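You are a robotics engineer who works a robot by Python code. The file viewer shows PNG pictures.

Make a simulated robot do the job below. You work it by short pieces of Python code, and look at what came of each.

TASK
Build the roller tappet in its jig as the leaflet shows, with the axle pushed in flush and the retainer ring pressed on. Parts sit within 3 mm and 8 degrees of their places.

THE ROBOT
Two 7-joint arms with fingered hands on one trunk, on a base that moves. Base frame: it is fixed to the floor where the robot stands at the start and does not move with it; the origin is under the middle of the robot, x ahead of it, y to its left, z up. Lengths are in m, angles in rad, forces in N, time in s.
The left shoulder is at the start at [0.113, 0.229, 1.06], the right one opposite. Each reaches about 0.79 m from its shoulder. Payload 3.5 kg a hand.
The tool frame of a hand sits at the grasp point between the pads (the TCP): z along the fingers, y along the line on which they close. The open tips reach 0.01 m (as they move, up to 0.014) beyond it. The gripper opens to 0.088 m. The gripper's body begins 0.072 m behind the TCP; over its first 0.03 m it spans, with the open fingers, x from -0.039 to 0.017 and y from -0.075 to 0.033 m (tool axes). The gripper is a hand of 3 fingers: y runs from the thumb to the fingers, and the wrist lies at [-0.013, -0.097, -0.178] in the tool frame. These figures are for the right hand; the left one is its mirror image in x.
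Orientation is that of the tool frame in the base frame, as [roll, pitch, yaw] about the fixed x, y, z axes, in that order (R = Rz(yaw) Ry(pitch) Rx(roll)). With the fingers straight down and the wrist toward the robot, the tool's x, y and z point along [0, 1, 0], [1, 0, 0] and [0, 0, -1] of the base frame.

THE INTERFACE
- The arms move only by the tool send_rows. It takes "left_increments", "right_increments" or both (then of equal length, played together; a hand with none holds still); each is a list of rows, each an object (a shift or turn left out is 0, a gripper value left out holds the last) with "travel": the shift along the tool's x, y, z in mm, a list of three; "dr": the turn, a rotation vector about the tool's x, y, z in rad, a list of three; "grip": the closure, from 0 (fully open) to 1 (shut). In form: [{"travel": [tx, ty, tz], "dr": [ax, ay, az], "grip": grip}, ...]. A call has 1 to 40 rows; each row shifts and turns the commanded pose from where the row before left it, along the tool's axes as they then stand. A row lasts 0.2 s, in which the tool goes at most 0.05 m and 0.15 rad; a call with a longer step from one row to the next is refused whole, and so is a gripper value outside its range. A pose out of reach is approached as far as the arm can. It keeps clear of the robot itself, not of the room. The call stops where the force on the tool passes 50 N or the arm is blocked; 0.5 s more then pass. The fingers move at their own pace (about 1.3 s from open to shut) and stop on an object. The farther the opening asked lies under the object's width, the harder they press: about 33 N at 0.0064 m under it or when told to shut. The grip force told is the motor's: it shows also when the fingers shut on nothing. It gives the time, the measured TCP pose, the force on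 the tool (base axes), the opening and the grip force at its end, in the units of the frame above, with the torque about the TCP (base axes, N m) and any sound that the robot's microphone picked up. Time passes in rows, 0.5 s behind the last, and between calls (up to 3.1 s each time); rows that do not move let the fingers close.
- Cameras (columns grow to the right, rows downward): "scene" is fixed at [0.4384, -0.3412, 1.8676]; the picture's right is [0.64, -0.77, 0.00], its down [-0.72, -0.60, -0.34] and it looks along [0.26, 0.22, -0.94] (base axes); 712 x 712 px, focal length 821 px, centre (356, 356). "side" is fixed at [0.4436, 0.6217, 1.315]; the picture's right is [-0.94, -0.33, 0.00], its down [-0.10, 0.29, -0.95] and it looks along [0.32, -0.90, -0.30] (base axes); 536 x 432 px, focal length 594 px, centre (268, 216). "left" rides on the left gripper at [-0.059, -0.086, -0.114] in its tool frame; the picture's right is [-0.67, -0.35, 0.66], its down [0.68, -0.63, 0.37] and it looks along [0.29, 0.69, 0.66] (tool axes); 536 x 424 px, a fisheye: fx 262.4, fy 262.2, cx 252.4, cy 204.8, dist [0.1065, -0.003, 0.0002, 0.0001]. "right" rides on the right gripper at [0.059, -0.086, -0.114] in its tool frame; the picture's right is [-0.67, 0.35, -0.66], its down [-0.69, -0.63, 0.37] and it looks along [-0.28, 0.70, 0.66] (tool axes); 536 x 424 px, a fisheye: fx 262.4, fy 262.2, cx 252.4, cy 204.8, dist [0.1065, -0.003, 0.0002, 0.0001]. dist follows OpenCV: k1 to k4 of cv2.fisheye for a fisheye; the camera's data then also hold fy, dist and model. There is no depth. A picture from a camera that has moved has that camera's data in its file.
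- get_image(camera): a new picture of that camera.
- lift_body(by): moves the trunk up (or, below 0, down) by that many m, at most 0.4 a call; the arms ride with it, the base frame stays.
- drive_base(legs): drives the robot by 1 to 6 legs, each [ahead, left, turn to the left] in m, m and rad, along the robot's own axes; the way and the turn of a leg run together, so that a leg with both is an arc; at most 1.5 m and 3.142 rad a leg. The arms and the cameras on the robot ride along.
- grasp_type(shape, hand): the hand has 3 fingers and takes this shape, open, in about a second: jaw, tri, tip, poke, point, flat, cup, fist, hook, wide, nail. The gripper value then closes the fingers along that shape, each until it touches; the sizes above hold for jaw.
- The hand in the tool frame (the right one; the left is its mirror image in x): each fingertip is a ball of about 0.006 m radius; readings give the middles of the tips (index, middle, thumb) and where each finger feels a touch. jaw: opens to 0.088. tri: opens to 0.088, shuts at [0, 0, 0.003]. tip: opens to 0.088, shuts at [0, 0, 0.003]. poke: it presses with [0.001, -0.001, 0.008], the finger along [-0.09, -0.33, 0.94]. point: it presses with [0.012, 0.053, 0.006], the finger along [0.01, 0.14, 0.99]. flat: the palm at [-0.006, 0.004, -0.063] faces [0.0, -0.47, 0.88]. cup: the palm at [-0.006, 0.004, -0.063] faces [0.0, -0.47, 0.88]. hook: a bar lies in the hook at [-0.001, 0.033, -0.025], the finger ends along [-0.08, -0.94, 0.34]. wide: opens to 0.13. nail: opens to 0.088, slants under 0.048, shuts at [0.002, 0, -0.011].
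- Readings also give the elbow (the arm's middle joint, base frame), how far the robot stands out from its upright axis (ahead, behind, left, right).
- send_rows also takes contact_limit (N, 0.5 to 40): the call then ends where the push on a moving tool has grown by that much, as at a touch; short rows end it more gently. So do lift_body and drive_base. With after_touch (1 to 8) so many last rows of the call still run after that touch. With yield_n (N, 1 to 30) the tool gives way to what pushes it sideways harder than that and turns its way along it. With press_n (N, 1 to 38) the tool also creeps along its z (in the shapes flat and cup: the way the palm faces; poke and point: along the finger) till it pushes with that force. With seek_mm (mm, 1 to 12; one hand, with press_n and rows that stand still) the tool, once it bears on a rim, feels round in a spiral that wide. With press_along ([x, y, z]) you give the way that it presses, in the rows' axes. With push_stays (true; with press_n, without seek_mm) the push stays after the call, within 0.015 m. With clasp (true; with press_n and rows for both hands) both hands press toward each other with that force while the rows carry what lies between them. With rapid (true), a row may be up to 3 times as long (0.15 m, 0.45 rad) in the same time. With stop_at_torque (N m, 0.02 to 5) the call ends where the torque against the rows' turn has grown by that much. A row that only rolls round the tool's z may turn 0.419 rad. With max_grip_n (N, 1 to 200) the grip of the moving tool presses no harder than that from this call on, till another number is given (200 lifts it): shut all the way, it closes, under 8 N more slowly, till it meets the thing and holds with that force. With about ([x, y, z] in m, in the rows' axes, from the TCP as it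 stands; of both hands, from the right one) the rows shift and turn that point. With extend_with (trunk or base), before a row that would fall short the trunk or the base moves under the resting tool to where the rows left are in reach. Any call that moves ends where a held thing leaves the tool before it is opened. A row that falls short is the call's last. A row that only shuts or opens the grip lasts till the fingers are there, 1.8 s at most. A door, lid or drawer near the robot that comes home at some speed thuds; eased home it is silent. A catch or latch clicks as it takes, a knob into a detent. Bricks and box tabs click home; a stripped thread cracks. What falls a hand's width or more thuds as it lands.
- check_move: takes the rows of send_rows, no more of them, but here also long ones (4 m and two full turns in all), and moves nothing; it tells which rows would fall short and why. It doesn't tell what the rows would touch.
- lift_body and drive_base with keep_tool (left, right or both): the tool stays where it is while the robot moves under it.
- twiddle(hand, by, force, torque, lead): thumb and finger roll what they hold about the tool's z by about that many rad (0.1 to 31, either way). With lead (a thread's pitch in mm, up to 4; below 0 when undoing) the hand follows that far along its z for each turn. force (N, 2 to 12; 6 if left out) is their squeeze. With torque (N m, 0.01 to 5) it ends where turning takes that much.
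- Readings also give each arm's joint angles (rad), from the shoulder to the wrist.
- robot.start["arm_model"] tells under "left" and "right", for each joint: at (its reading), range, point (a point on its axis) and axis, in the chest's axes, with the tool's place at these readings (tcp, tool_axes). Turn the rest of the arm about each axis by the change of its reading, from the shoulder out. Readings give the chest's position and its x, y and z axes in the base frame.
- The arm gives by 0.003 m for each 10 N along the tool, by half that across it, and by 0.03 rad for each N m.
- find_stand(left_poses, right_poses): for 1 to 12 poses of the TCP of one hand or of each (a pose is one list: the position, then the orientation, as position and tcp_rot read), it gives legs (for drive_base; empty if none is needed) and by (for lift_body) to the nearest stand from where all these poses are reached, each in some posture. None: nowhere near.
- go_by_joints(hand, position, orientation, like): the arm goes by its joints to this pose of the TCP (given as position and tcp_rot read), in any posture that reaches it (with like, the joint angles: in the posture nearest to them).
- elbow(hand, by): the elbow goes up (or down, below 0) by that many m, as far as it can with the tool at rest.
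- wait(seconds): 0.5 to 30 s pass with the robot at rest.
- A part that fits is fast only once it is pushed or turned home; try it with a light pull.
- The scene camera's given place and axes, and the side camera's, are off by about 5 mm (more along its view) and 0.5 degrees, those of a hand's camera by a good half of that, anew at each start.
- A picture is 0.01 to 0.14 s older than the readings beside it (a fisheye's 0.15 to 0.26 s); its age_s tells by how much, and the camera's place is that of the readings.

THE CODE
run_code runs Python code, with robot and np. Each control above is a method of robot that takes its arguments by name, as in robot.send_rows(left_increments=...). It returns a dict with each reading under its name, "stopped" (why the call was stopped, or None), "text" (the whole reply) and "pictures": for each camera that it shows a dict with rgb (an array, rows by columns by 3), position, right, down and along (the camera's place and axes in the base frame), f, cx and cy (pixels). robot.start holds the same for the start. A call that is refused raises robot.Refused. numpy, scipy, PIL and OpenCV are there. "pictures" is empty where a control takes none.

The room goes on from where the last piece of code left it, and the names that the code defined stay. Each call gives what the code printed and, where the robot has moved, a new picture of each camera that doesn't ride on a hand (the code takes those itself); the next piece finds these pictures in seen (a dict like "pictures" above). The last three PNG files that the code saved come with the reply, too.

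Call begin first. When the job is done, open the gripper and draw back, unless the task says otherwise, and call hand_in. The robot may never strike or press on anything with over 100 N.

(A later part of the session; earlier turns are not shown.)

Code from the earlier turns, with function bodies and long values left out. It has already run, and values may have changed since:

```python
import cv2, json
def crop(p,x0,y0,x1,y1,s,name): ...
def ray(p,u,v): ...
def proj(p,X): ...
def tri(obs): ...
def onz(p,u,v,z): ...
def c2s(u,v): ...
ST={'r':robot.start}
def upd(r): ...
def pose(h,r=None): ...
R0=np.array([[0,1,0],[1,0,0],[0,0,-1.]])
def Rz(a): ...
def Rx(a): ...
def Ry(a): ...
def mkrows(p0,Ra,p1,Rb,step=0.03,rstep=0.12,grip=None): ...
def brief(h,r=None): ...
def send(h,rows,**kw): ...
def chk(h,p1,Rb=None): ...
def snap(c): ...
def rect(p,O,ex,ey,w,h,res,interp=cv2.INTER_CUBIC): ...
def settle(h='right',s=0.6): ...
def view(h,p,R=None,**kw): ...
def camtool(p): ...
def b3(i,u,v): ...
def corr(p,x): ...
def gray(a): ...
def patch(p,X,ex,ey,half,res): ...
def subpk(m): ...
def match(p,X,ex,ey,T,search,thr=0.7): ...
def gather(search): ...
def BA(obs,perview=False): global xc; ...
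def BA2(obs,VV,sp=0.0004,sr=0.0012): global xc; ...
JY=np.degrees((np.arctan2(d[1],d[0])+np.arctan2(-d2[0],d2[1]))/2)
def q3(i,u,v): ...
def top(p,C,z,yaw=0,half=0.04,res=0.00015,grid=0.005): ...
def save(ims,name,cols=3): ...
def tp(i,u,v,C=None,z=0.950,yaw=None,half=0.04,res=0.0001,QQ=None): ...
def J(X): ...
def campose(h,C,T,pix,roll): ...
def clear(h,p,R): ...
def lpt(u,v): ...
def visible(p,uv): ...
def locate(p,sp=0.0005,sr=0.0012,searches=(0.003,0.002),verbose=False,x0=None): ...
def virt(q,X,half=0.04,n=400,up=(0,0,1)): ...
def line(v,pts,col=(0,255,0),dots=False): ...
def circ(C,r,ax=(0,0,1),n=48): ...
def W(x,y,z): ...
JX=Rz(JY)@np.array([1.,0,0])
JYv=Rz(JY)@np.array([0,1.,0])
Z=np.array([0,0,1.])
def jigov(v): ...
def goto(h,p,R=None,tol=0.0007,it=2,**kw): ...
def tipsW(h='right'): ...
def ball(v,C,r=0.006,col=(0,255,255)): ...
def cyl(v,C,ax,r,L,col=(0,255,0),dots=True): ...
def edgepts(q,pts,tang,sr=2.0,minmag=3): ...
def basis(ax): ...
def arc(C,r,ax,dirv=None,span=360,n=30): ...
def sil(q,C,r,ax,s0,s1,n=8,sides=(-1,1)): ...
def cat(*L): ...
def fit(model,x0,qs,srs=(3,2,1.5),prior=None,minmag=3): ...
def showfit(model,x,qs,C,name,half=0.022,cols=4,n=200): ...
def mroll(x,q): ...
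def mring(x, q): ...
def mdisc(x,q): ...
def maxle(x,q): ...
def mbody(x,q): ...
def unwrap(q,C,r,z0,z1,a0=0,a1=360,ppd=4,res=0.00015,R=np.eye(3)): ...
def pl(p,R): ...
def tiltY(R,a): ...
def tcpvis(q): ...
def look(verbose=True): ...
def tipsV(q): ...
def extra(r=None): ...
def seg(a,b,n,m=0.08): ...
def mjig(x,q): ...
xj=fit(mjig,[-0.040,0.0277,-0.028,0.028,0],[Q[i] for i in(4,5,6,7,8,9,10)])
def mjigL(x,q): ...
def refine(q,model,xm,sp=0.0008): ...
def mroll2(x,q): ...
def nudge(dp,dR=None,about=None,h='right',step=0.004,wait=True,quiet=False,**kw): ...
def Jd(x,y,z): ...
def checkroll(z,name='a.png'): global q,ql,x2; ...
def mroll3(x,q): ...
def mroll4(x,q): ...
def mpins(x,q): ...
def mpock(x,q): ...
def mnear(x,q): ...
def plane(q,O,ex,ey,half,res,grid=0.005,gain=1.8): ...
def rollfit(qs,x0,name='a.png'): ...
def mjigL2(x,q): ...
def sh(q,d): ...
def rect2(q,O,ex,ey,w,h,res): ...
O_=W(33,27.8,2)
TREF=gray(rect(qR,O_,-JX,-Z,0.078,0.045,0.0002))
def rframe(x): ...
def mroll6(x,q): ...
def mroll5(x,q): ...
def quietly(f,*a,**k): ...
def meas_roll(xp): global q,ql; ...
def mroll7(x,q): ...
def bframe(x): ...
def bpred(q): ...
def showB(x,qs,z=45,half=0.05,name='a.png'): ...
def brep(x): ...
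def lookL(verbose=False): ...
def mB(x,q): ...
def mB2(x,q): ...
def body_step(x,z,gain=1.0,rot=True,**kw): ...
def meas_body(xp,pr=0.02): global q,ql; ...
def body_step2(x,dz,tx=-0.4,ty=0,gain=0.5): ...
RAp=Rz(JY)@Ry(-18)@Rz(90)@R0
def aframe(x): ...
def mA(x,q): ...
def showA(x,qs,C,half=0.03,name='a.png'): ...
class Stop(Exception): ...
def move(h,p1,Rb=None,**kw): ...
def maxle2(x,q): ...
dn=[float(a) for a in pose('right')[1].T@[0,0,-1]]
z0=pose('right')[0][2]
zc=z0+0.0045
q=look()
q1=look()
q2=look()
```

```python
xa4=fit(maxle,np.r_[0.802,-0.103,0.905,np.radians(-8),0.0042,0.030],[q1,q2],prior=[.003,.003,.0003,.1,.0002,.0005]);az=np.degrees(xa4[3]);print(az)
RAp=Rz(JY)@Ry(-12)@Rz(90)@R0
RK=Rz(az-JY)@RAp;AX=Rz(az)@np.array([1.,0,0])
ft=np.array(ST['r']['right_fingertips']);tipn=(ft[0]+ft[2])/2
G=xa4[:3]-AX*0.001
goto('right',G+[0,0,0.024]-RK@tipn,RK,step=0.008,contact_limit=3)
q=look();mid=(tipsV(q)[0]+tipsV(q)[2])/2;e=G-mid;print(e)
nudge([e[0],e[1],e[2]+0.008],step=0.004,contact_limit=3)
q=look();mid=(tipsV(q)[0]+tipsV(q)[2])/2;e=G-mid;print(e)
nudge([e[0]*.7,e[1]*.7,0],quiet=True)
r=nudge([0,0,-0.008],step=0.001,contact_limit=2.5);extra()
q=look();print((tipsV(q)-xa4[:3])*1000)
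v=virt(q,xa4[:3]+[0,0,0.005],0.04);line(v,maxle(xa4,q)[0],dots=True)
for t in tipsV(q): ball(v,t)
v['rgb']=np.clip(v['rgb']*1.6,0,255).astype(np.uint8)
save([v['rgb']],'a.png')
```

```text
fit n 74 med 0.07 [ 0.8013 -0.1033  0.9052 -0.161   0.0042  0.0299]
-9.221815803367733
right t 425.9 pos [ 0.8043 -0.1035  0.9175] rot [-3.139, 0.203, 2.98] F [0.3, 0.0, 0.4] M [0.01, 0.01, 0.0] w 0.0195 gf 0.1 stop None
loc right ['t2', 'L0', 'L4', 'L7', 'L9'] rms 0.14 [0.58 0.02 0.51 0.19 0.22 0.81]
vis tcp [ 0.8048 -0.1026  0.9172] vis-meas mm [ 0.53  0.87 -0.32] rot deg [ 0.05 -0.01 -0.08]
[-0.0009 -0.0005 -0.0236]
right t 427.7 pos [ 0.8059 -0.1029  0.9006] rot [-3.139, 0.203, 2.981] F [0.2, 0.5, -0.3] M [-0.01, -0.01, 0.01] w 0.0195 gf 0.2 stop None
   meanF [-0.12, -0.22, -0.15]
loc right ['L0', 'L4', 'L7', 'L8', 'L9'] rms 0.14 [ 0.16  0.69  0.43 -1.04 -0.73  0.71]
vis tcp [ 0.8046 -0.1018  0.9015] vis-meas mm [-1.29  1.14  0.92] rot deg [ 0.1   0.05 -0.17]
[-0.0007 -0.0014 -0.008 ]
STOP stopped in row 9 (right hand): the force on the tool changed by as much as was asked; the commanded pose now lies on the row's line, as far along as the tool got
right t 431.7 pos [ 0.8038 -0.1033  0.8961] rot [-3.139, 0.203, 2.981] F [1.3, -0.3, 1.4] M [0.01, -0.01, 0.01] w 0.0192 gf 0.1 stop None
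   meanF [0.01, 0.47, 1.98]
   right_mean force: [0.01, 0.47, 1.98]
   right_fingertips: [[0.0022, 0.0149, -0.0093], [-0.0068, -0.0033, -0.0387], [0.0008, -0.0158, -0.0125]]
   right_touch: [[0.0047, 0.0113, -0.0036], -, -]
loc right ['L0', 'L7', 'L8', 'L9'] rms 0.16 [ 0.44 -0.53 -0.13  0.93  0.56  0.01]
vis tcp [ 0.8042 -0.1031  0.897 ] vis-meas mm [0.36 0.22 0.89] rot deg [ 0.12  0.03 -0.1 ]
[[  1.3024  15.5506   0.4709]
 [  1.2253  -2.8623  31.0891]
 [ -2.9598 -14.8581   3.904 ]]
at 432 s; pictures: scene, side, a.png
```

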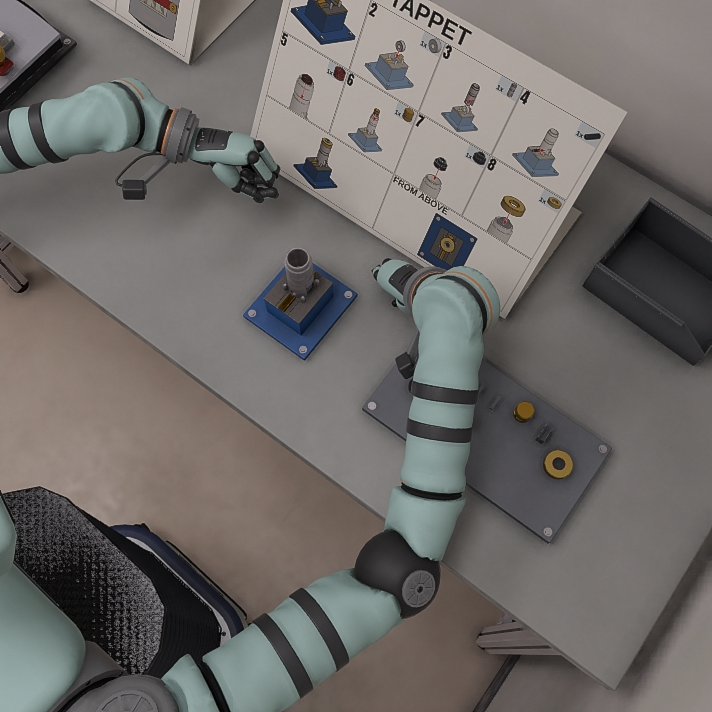

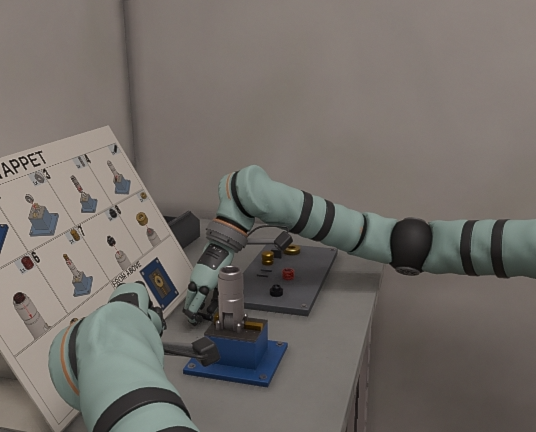

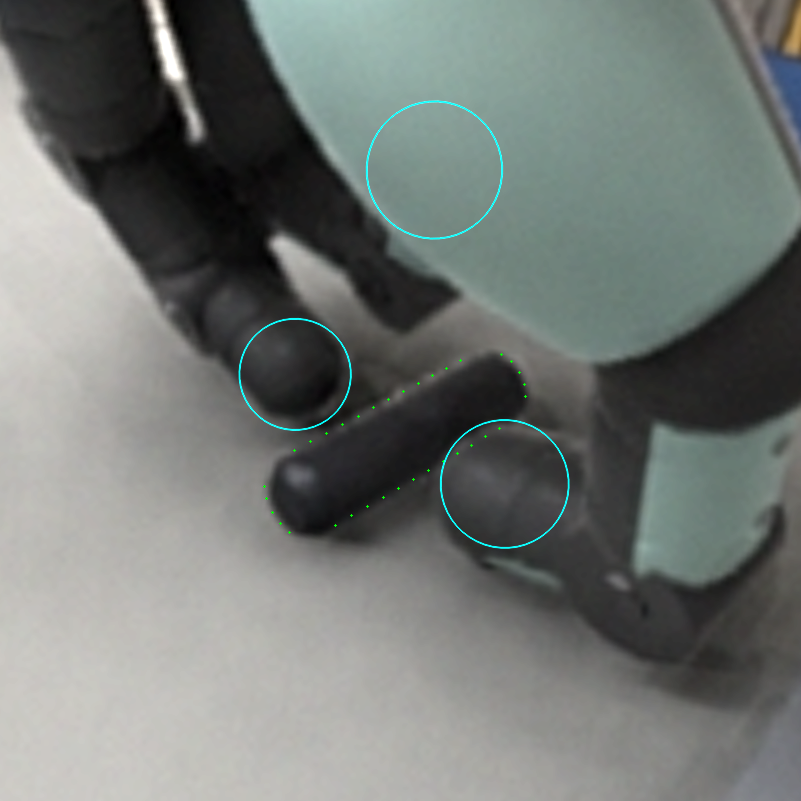

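```python
dn=[float(a) for a in pose('right')[1].T@[0,0,-1]]
r=send('right',[{}]*4,press_n=3,press_along=dn);brief('right');extra()
r=send('right',[{'grip':1.0}],max_grip_n=5,press_n=3,press_along=dn);settle();brief('right');extra()
nudge([0,0,0.006],step=0.003);extra()
qa1=look(False)
try:
    for k in range(2):
        nudge([0,0,0],Rz(-25),quiet=True,wait=False);nudge([0,0,0],Rz(25),quiet=True,wait=False)
    nudge([-0.008,0,0.002],Rz(JY-az));extra()
except Stop as e: print(e)
qa2=look(False)
save([np.clip(cv2.resize(qq['rgb'][205:325,175:295],(720,720),interpolation=cv2.INTER_CUBIC)*1.6,0,255).astype(np.uint8) for qq in(qa1,qa2)],'a.png')
```

```text
right t 432.7 pos [ 0.8039 -0.1041  0.8958] rot [-3.141, 0.203, 2.976] F [0.2, -0.5, 3.3] M [0.04, 0.02, 0.0] w 0.0199 gf 0.1 stop None
   right_mean force: [0.84, -0.32, 2.6]
   right_fingertips: [[0.0009, 0.0149, -0.011], [-0.0068, -0.0033, -0.0387], [0.0008, -0.0158, -0.0125]]
   right_touch: [[0.0055, 0.0116, -0.0052], -, -]
right t 434.8 pos [ 0.8038 -0.1043  0.896 ] rot [-3.139, 0.203, 2.976] F [1.5, 0.3, 2.0] M [0.01, 0.04, -0.01] w 0.0052 gf 4.9 stop None
   right_mean force: [0.48, -0.15, 2.68]
   right_fingertips: [[0.0039, 0.0058, -0.0109], [-0.0077, -0.0029, -0.0484], [0.0017, -0.0103, -0.0121]]
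   right_touch: [[0.0037, 0.0044, -0.0064], -, [0.0019, -0.0076, -0.0096]]
right t 436.5 pos [ 0.8043 -0.1036  0.9009] rot [-3.141, 0.203, 2.979] F [-0.2, 0.1, -0.8] M [0.01, 0.01, 0.01] w 0.004 gf 2.5 stop None
   meanF [0.13, 0.28, -0.27]
   right_mean force: [0.13, 0.28, -0.27]
   right_fingertips: [[0.003, 0.0057, -0.0099], [-0.0075, -0.0034, -0.0469], [0.0017, -0.0103, -0.0121]]
   right_touch: [[0.0033, 0.0021, -0.0086], -, [0.0034, -0.006, -0.0095]]
right t 446.1 pos [ 0.7963 -0.1034  0.9028] rot [-3.139, 0.206, -3.08] F [-0.6, -0.5, 0.4] M [-0.03, 0.03, 0.0] w 0.0039 gf 2.8 stop None
   meanF [0.07, 0.27, -0.14]
   right_mean force: [0.07, 0.27, -0.14]
   right_fingertips: [[0.003, 0.0057, -0.0099], [-0.0075, -0.0034, -0.0469], [0.0017, -0.0103, -0.0121]]
   right_touch: [[0.0035, 0.002, -0.0094], -, [0.0021, -0.0059, -0.0089]]
at 446 s; pictures: scene, side, a.png
```

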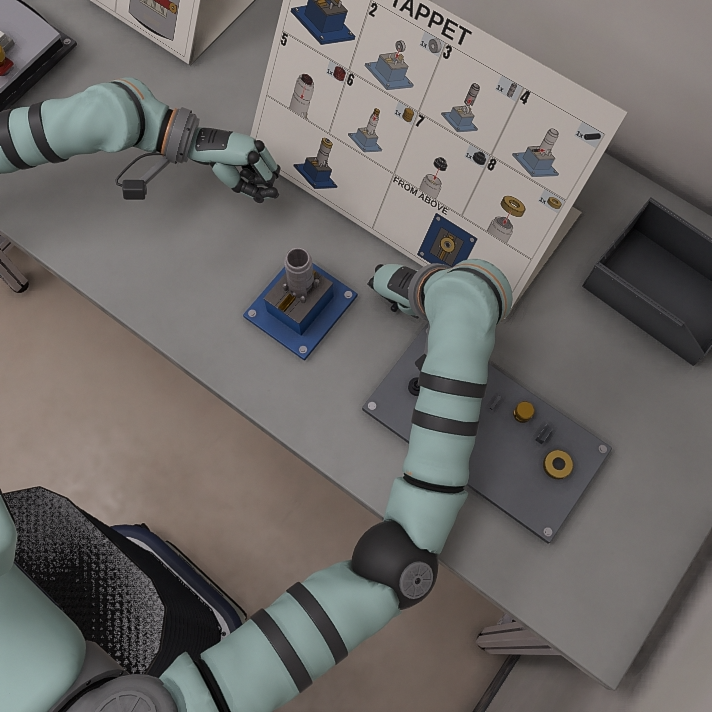

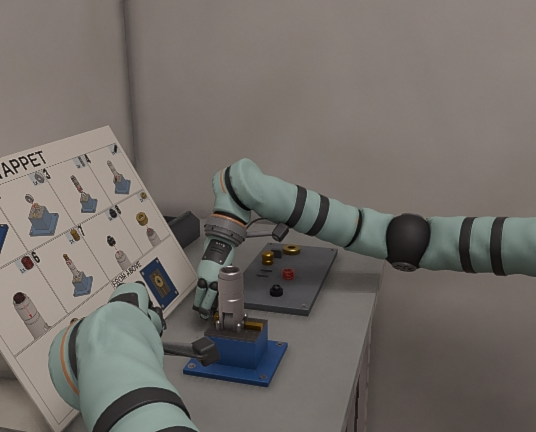

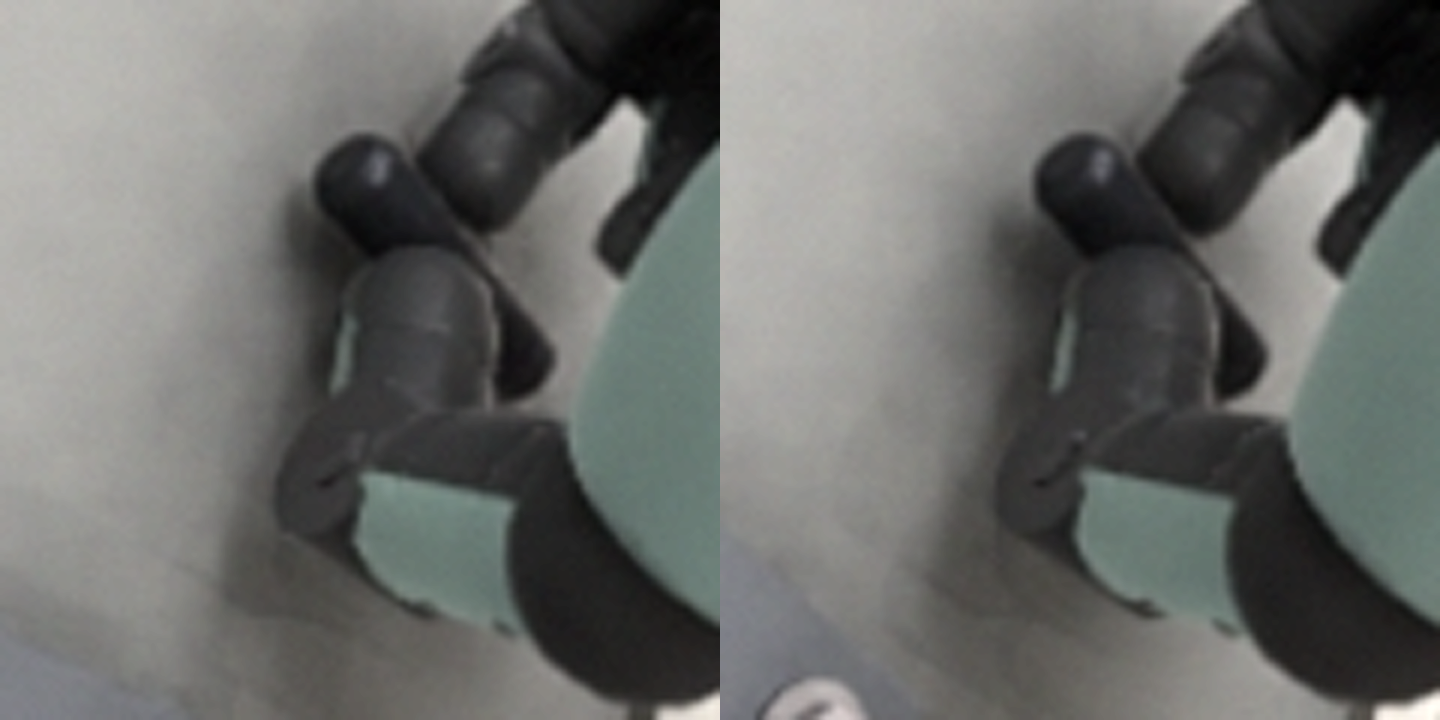

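```python
ain=np.array([0.003,-0.002,-0.008])
RA=pose('right')[1]
def apos(x,y,z): return W(x,y,z)-RA@ain
nudge([0,0,0.012],step=0.004,quiet=True,wait=False)
move('right',[0.70,-0.112,0.917],RA,step=0.008,contact_limit=4)
move('right',apos(-42,-85,20),RA,step=0.008,contact_limit=4)
move('right',apos(-40,0,22),RA,step=0.006,contact_limit=3);settle();extra()
q=look();ql=lookL()
def mA(x,q):
    C,ax=aframe(x);r=0.0042;L=0.030;d=q['position']-C
    if q['cam']=='left':
        return cat(sil(q,C,r,ax,-0.013,-0.009,5),sil(q,C,r,ax,0.009,0.013,5),seg(C-ax*L/2-Z*0.0022,C-ax*L/2+Z*0.0022,4),seg(C+ax*L/2-Z*0.0022,C+ax*L/2+Z*0.0022,4))
    return cat(sil(q,C,r,ax,-0.013,-0.007,8),sil(q,C,r,ax,0.005,0.012,6,(-1,)),arc(C-ax*L/2,r*0.8,ax,-d,120,6),arc(C+ax*L/2,r*0.8,ax,d,80,5))
x1=np.r_[q['vp']+q['vR']@ain,np.radians(JY),0];print(J(x1[:3]))
showA(x1,[q,ql],W(-35,0,18),0.035)
```

```text
right t 451.3 pos [ 0.7005 -0.1112  0.9167] rot [-3.139, 0.208, -3.082] F [-0.1, 0.4, 0.1] M [-0.02, 0.01, -0.02] w 0.0039 gf 2.8 stop None
right t 453.7 pos [ 0.683  -0.0961  0.9638] rot [-3.137, 0.207, -3.071] F [0.4, -0.8, -0.2] M [0.0, 0.02, 0.01] w 0.0039 gf 3.3 stop None
right t 457.6 pos [ 0.6796 -0.0081  0.9654] rot [-3.138, 0.205, -3.08] F [-0.7, 0.5, -0.4] M [-0.01, -0.03, 0.0] w 0.0039 gf 3.2 stop None
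   right_mean force: [-0.12, 0.17, 0.11]
   right_fingertips: [[0.003, 0.0057, -0.0099], [-0.0075, -0.0034, -0.0469], [0.0017, -0.0103, -0.0121]]
   right_touch: [[0.0044, 0.0021, -0.0087], -, [0.0036, -0.0065, -0.0092]]
loc right ['j2', 'L3'] rms 0.08 [-0.38  0.85  0.4  -0.15 -0.86  0.6 ]
vis tcp [ 0.6796 -0.008   0.9649] vis-meas mm [-0.04  0.08 -0.58] rot deg [-0.07 -0.01 -0.06]
[-40.098    3.2432  22.1538]
at 458 s; pictures: scene, side, a.png
```

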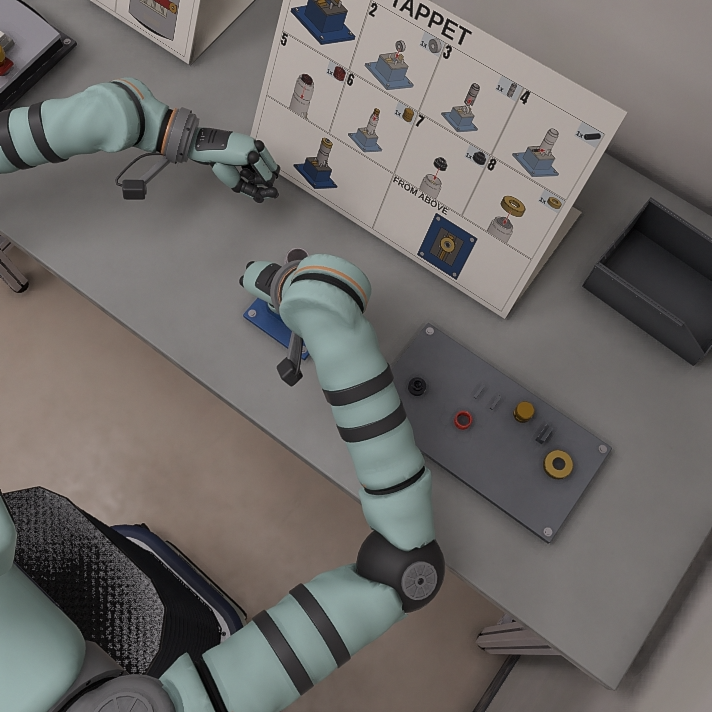

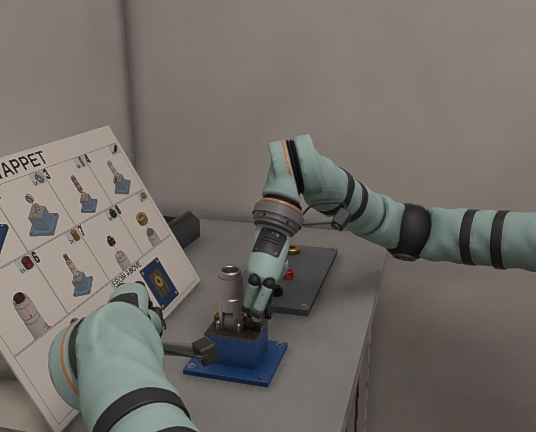

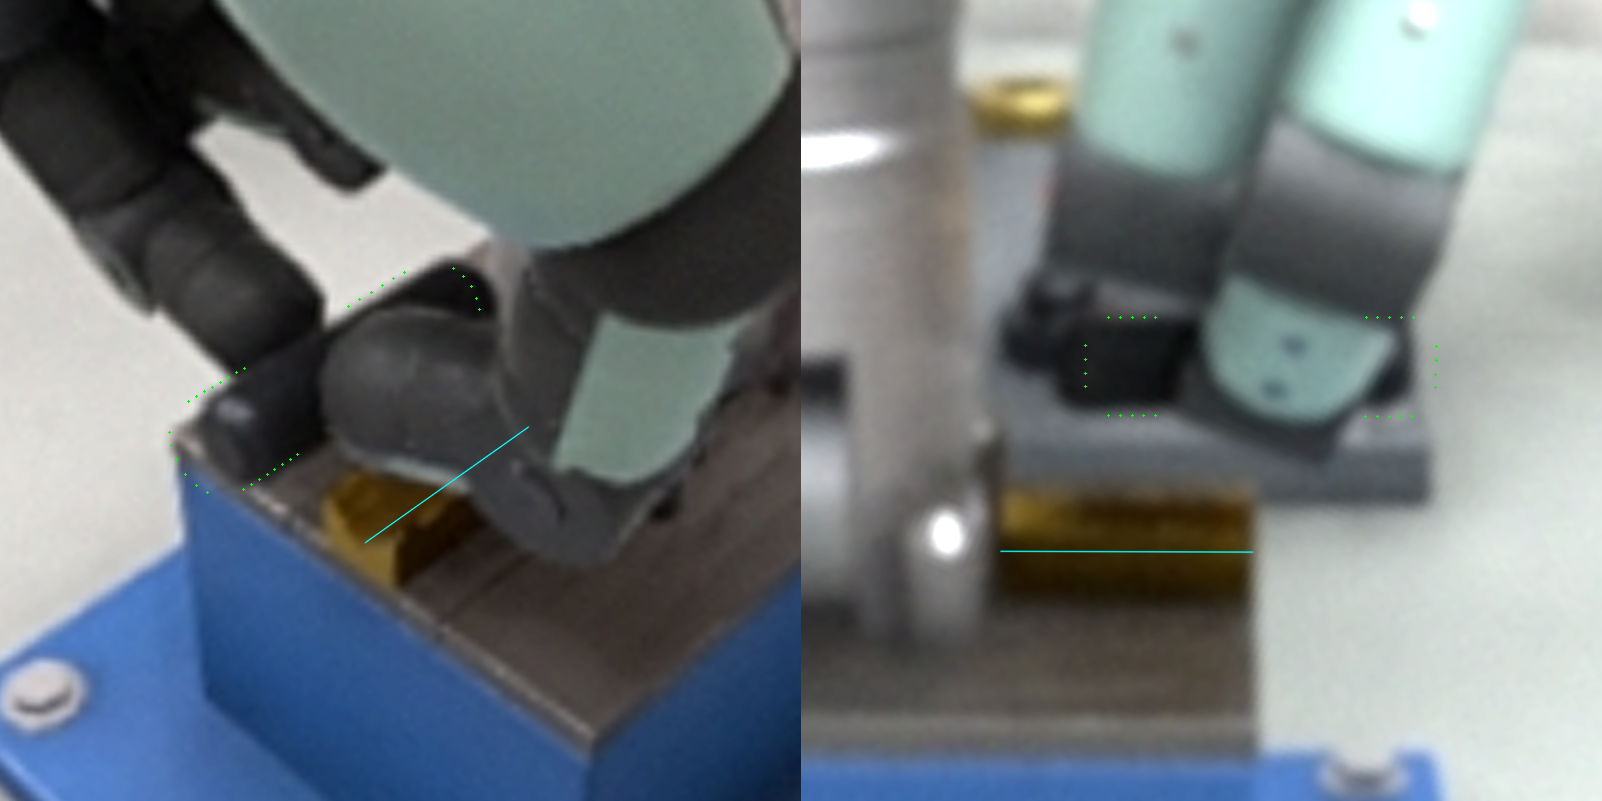

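```python
def meas_ax(xp):
    global q,ql
    q=look(False);q=quietly(refine,q,mjigR,None);ql=lookL()
    x=quietly(fit,mA,xp,[q,ql],(3,2,1.5),prior=[.002,.002,.002,.05,.05]);print('F',ST['r'].get('right_mean force'),'axle',J(x[:3]).round(2),'yaw %.1f pitch %.1f'%(np.degrees(x[3])-JY,np.degrees(x[4])));return x
def mjigR(x,q):
    x0,x1,y0,y1,z=xj*1000
    return cat(seg(W(x0,y0,-2.5),W(x0,y1,-2.5),14),seg(W(x0,y0,-2.5),W(-5,y0,-2.5),10),seg(W(x0,y1,-4),W(x0,y1,-35),8),seg(W(x0,y0,-4),W(x0,y0,-35),8))
x1[:3]+=Jd(2,0,0.3);xA=meas_ax(x1)
for tx,tz,g_ in((-35,17,1),(-33.5,14,0.8),(-33.3,12.5,0.7)):
    dp=(W(tx,0,tz)-xA[:3])*[g_,g_,1]
    dR=Rz((JY-np.degrees(xA[3]))*0.7) if tz>13 else np.eye(3)
    nudge(dp,dR,about=xA[:3],step=0.002,quiet=True,contact_limit=2.5);xA[:3]+=dp;xA[3]=np.radians(JY);xA=meas_ax(xA)
extra();showA(xA,[q,ql],W(-33,0,12),0.03)
```

```text
F [-0.12, 0.17, 0.11] axle [-37.79   2.56  22.3 ] yaw 0.8 pitch 1.6
F [-0.09, -0.59, 0.16] axle [-34.99  -0.11  17.46] yaw 0.5 pitch 3.2
lookL no match
F [0.39, 0.19, -0.15] axle [-33.92  -0.39  14.2 ] yaw 0.3 pitch 4.0
lookL no match
F [0.0, -0.25, -0.64] axle [-33.81  -0.5   12.8 ] yaw -0.3 pitch 3.4
   right_mean force: [0.0, -0.25, -0.64]
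   right_fingertips: [[0.003, 0.0057, -0.0099], [-0.0075, -0.0034, -0.0469], [0.0017, -0.0103, -0.0121]]
   right_touch: [[0.0046, 0.0021, -0.0096], -, [0.0023, -0.0059, -0.0095]]
at 462 s; pictures: scene, side, a.png
```

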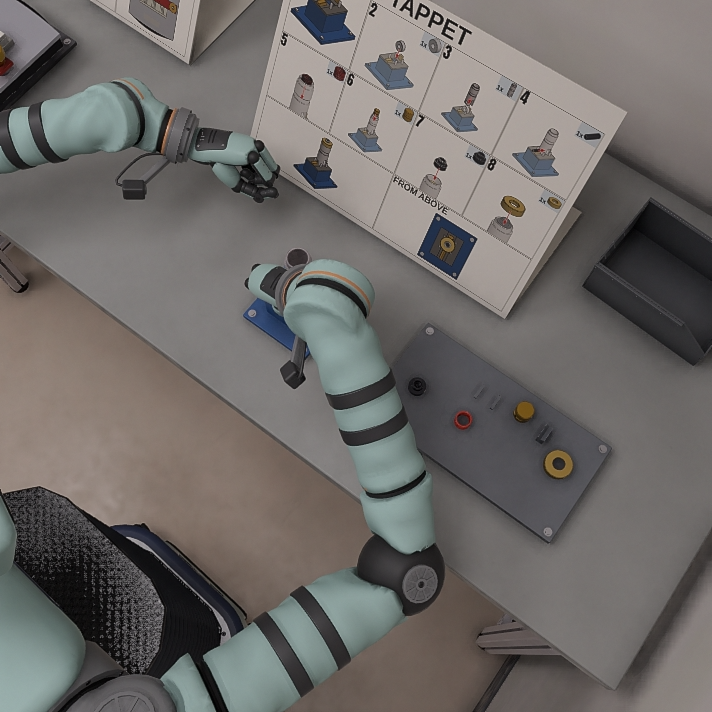

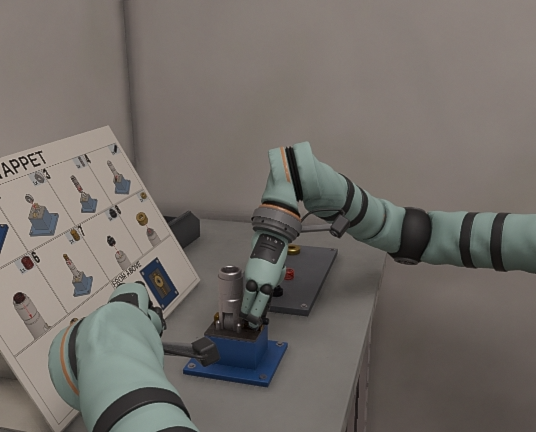

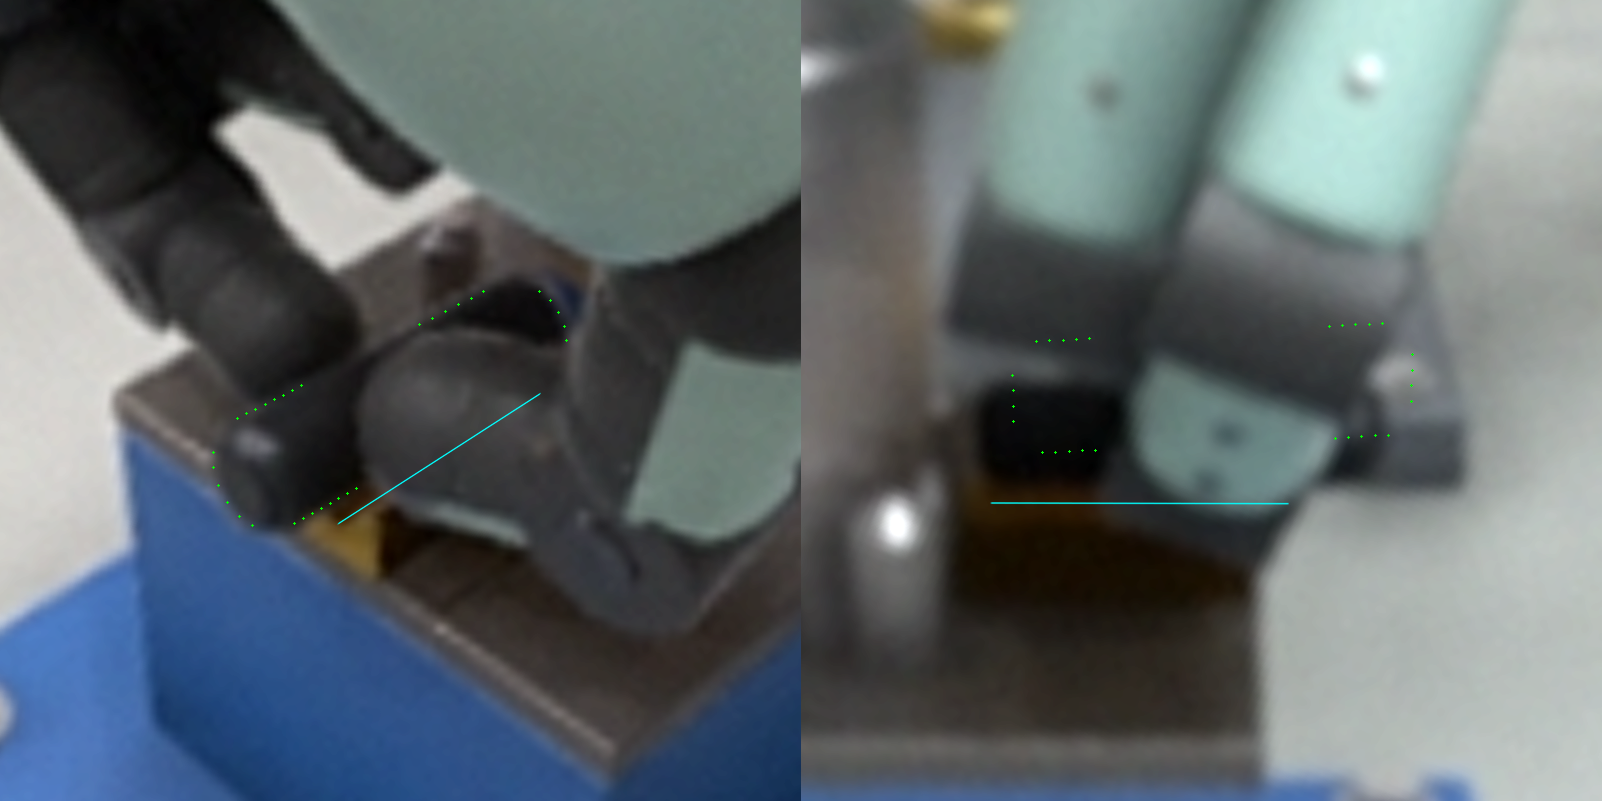

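```python
nudge(Jd(0.3,0.3,-2.8),step=0.0007,contact_limit=1.2);extra()
q=look(False);q=refine(q,mjigR,None);ims=[np.clip(virt(q,W(-33,0,10),0.03,260)['rgb']*1.6,0,255).astype(np.uint8)]
send('right',[{'grip':0.90}]);settle();brief('right');extra()
send('right',[{'grip':0.82}]);settle();brief('right');extra()
q=look(False);ims+=[np.clip(virt(q,W(-33,0,10),0.03,260)['rgb']*1.6,0,255).astype(np.uint8)]
ql=locate(snap('left'),0.001,0.002,verbose=True);ims+=[np.clip(virt(ql,W(-33,0,10),0.03,260)['rgb']*1.6,0,255).astype(np.uint8)]
save(ims,'a.png')
```

```text
right t 464.5 pos [ 0.6836 -0.0104  0.9519] rot [-3.141, 0.208, -3.096] F [0.3, -0.1, 1.6] M [-0.02, 0.01, -0.02] w 0.004 gf 3.3 stop None
   meanF [0.27, -0.32, 0.95]
   right_mean force: [0.27, -0.32, 0.95]
   right_fingertips: [[0.003, 0.0057, -0.0099], [-0.0075, -0.0034, -0.0469], [0.0017, -0.0103, -0.0121]]
   right_touch: [[0.0029, 0.0023, -0.0094], -, [0.0031, -0.006, -0.0077]]
refine right [ 0.03 -0.13  0.57] n 36 med 0.18
right t 466.3 pos [ 0.6837 -0.0106  0.9517] rot [-3.141, 0.208, -3.096] F [0.6, -1.6, 0.5] M [0.01, 0.0, 0.02] w 0.0091 gf 0.0 stop None
   right_mean force: [0.25, -0.52, 0.24]
   right_fingertips: [[0.0019, 0.011, -0.0103], [-0.007, -0.0025, -0.0411], [0.0013, -0.0124, -0.0107]]
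   right_touch: [-, -, [0.0035, -0.0066, -0.0081]]
right t 467.8 pos [ 0.6837 -0.0103  0.9516] rot [-3.141, 0.208, -3.096] F [0.2, -0.7, -0.9] M [0.02, 0.0, -0.02] w 0.0163 gf 0.2 stop None
   right_mean force: [-0.25, -0.28, 0.02]
   right_fingertips: [[0.0019, 0.014, -0.0101], [-0.0072, -0.0036, -0.0397], [0.0025, -0.0154, -0.0103]]
loc left [] rms 0.00 [0. 0. 0. 0. 0. 0.]
at 468 s; pictures: scene, side, a.png
```

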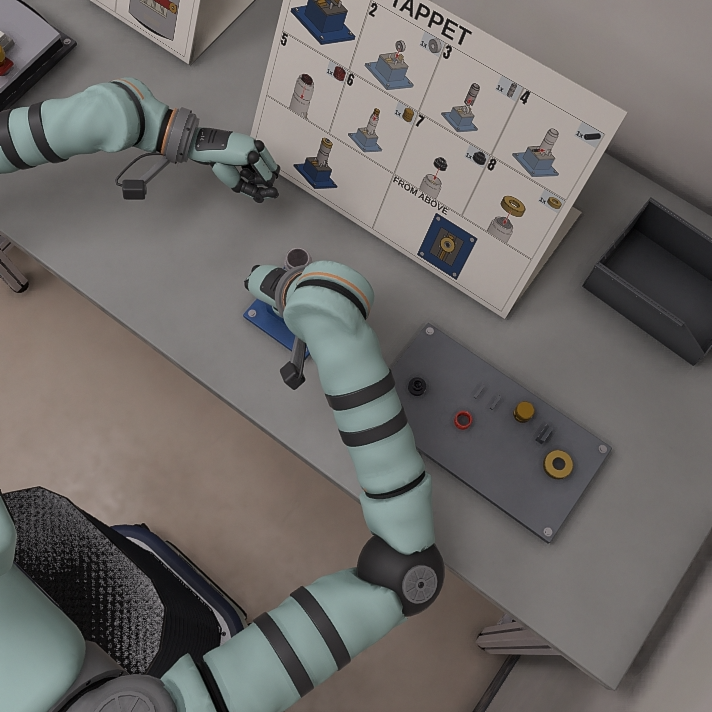

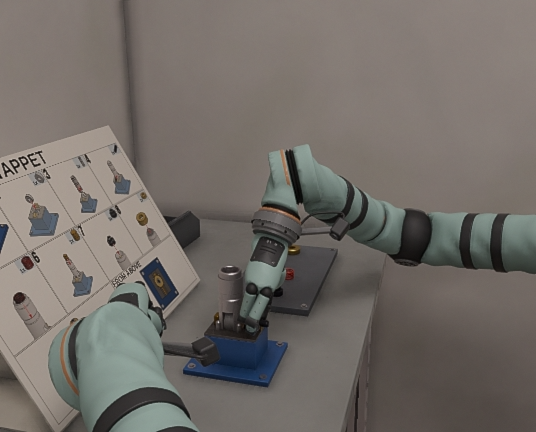

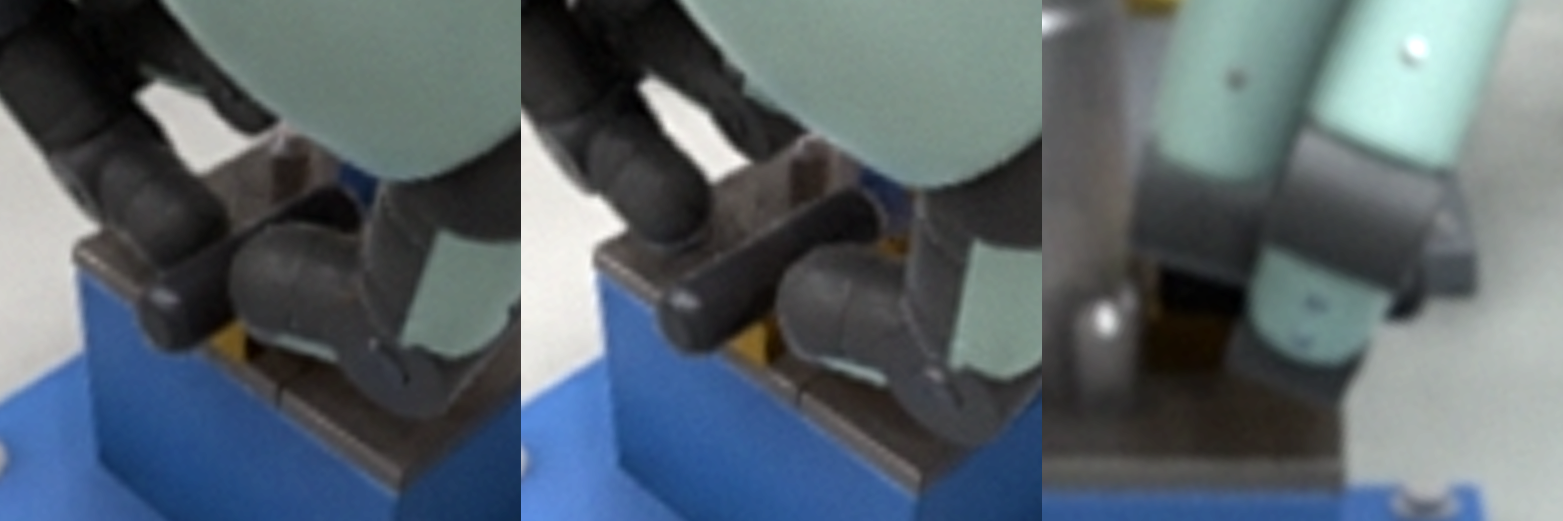

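```python
send('right',[{'grip':0.76}])
nudge(Jd(-5,0,22),step=0.004,quiet=True,wait=False,contact_limit=3)
move('right',W(-75,-30,40),quiet=True)
upd(robot.grasp_type(shape='poke',hand='right'));settle(s=1)
f_=np.array([-0.09,-0.33,0.94]);f_/=np.linalg.norm(f_);w_=np.array([-0.013,-0.097,-0.178]);w_-=f_*(w_@f_);w_/=np.linalg.norm(w_)
def pokeR(el,phi):
    d=Rz(JY)@Ry(el)@[1,0,0];s=-JYv;u=np.cross(s,d);u*=np.sign(u[2]);t=s*np.cos(np.radians(phi))+u*np.sin(np.radians(phi))
    return np.c_[d,t,np.cross(d,t)]@np.c_[f_,w_,np.cross(f_,w_)].T
tip0=np.array([0.002,-0.0008,0.0027])
HP={'th1':(0.005,-0.018,-0.021),'th2':(0,-0.040,-0.042),'mid1':(-0.008,0.005,-0.026),'mid2':(-0.008,0.03,-0.028),'ix1':(0.002,0.006,-0.010),'ix2':(0.003,0.025,-0.029),'cam':(0.059,-0.086,-0.114),'wr':(-0.013,-0.097,-0.178)}
for el,phi in((35,0),(35,-25),(30,15),(25,25),(40,-45)):
    R=pokeR(el,phi);p=W(-22,0,12.8)-R@tip0
    print(el,phi,{k:J(p+R@v).round(0).tolist() for k,v in HP.items()},chk('right',p,R)[:120].replace('\n',' '))
def lookL(verbose=False):
    q=locate(snap('left'),0.0015,0.002,searches=(0.007,0.003,0.002))
    for it in range(2):
        im=gray(rect(q,O_+JX*0.005+Z*0.005,-JX,-Z,0.0881,0.0551,0.0002))[:TREF.shape[0]+50,:TREF.shape[1]+50]
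        k=subpk(cv2.matchTemplate(im,TREF,cv2.TM_CCOEFF_NORMED))
        if k is None: print('lookL no match');break
        q=sh(q,-(-JX*k[0]-Z*k[1])*0.0002)
    return sh(q,Jd(0.25,0,-0.65))
ql=lookL();print(ql['d']*1000,ST['r']['left_position'])
v=virt(ql,W(-20,0,20),0.045);line(v,mpins([0,0,0.01375,0.003],ql)[0],(255,0,0),True);jigov(v);save([v['rgb']],'a.png')
```

```text
35 0 {'th1': [-39.0, -24.0, 18.0], 'th2': [-48.0, -52.0, 26.0], 'mid1': [-38.0, -6.0, 38.0], 'mid2': [-44.0, 16.0, 48.0], 'ix1': [-33.0, 2.0, 22.0], 'ix2': [-51.0, 13.0, 39.0], 'cam': [-132.0, -109.0, 7.0], 'wr': [-133.0, -153.0, 93.0]} every row is in reach right fingertips at the last pose, as now bent (base frame): [[0.692, -0.01, 0.964], [0.668, -0.03
35 -25 {'th1': [-44.0, -19.0, 10.0], 'th2': [-60.0, -45.0, 8.0], 'mid1': [-40.0, -10.0, 35.0], 'mid2': [-41.0, 8.0, 53.0], 'ix1': [-32.0, 1.0, 23.0], 'ix2': [-48.0, 10.0, 43.0], 'cam': [-155.0, -70.0, -26.0], 'wr': [-170.0, -140.0, 40.0]} every row is in reach right fingertips at the last pose, as now bent (base frame): [[0.693, -0.01, 0.965], [0.664, -0.03
30 15 {'th1': [-36.0, -24.0, 22.0], 'th2': [-42.0, -51.0, 36.0], 'mid1': [-40.0, -3.0, 38.0], 'mid2': [-49.0, 20.0, 42.0], 'ix1': [-34.0, 2.0, 21.0], 'ix2': [-55.0, 14.0, 33.0], 'cam': [-116.0, -123.0, 23.0], 'wr': [-120.0, -147.0, 117.0]} every row is in reach right fingertips at the last pose, as now bent (base frame): [[0.692, -0.01, 0.964], [0.668, -0.02
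25 25 {'th1': [-35.0, -24.0, 24.0], 'th2': [-40.0, -49.0, 42.0], 'mid1': [-42.0, -1.0, 37.0], 'mid2': [-53.0, 22.0, 36.0], 'ix1': [-35.0, 2.0, 19.0], 'ix2': [-57.0, 14.0, 28.0], 'cam': [-107.0, -128.0, 35.0], 'wr': [-118.0, -138.0, 131.0]} every row is in reach right fingertips at the last pose, as now bent (base frame): [[0.692, -0.01, 0.963], [0.666, -0.02
40 -45 {'th1': [-48.0, -13.0, 8.0], 'th2': [-70.0, -34.0, 1.0], 'mid1': [-41.0, -13.0, 34.0], 'mid2': [-36.0, -0.0, 55.0], 'ix1': [-31.0, 0.0, 24.0], 'ix2': [-43.0, 6.0, 47.0], 'cam': [-169.0, -29.0, -28.0], 'wr': [-195.0, -110.0, 19.0]} every row is in reach right fingertips at the last pose, as now bent (base frame): [[0.693, -0.01, 0.965], [0.661, -0.03
[ 0.549  -2.2973 -1.3876 -0.3377 -0.4736  3.3239] [0.7783, 0.0868, 0.9777]
at 473 s; pictures: scene, side, a.png
```

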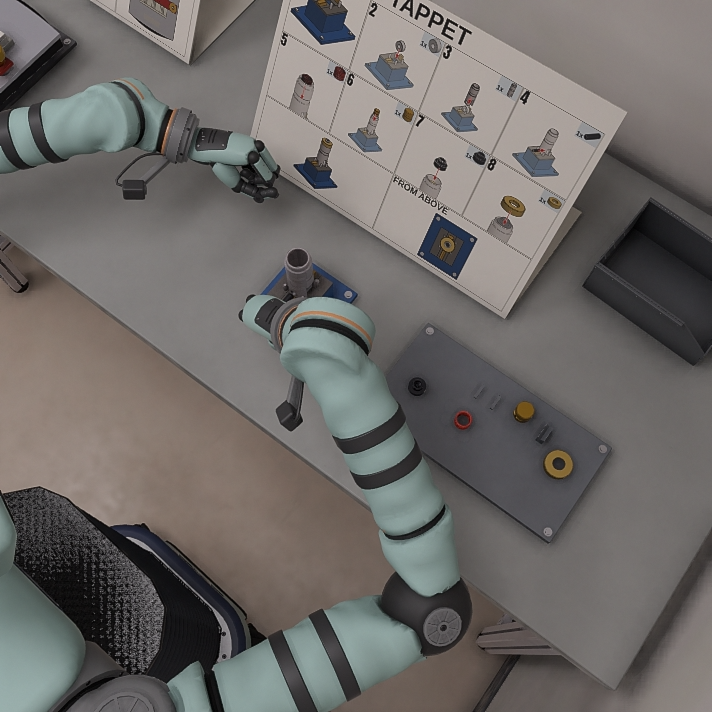

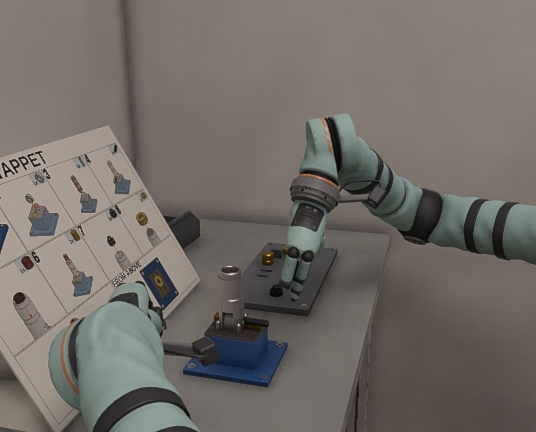

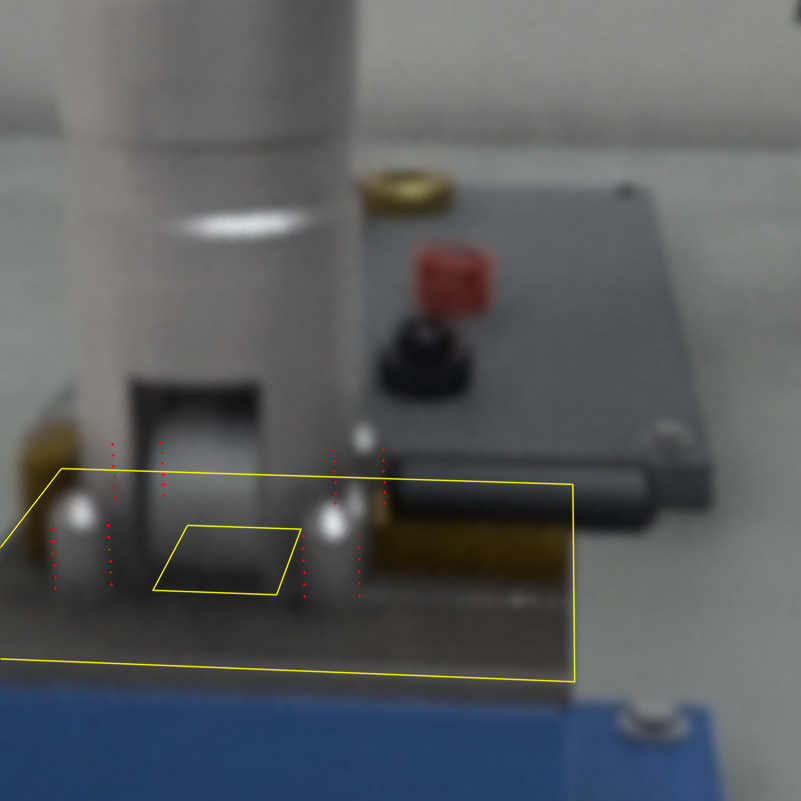

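```python
RPk=pokeR(35,-5)
def tpos(x,y,z): return W(x,y,z)-RPk@tip0
move('right',tpos(-70,0,35),RPk,step=0.015,rstep=0.1,contact_limit=4)
goto('right',tpos(-60,0,12),RPk,step=0.004,contact_limit=3)
print(ST['r']['right_elbow'],ST['r']['right_fingertips'])
def mjigR2(x,q):
    x0,x1,y0,y1,z=xj*1000
    return cat(seg(W(x0,y0,-2.5),W(x0,y1,-2.5),14),seg(W(x0,y0,-2.5),W(x1,y0,-2.5),14),seg(W(x0,y1,-4),W(x0,y1,-35),8),seg(W(x1,y0,-4),W(x1,y0,-35),8))
def pshow(name='a.png',C=None,half=0.035):
    global q,ql
    q=look(False);q=refine(q,mjigR2,None);ql=lookL();t=q['vp']+q['vR']@tip0;print('tip',J(t).round(2),'F',ST['r'].get('right_mean force'),ST['r'].get('right_touch'))
    ims=[]
    for qq in(q,ql):
        v=virt(qq,W(-30,0,12) if C is None else C,half);v['rgb']=np.clip(v['rgb']*1.6,0,255).astype(np.uint8)
        line(v,circ(t,0.0055,t-qq['position'],20),(0,255,255),True)
        ims.append(v['rgb'])
    save(ims,name);return J(t)
tj=pshow(C=W(-38,0,12))
```

```text
right t 475.7 pos [ 0.6426 -0.0166  0.9884] rot [2.497, 0.831, 2.828] F [-0.2, 0.0, -0.4] M [0.02, 0.04, 0.03] w 0.0 gf 0.1 stop None
right t 479.7 pos [ 0.6556 -0.0153  0.9648] rot [2.499, 0.83, 2.828] F [-0.5, 0.0, 0.2] M [0.01, 0.0, -0.02] w 0.0 gf 0.1 stop None
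[0.4323, -0.3491, 0.8351] [[0.0014, 0.0008, 0.0029], [-0.0069, -0.0033, -0.0392], [0.0051, -0.0032, -0.0355]]
refine right [-0.24 -0.44  1.16] n 44 med 0.23
tip [-60.04   0.26  13.  ] F [-0.27, -0.14, -0.31] None
at 480 s; pictures: scene, side, a.png
```

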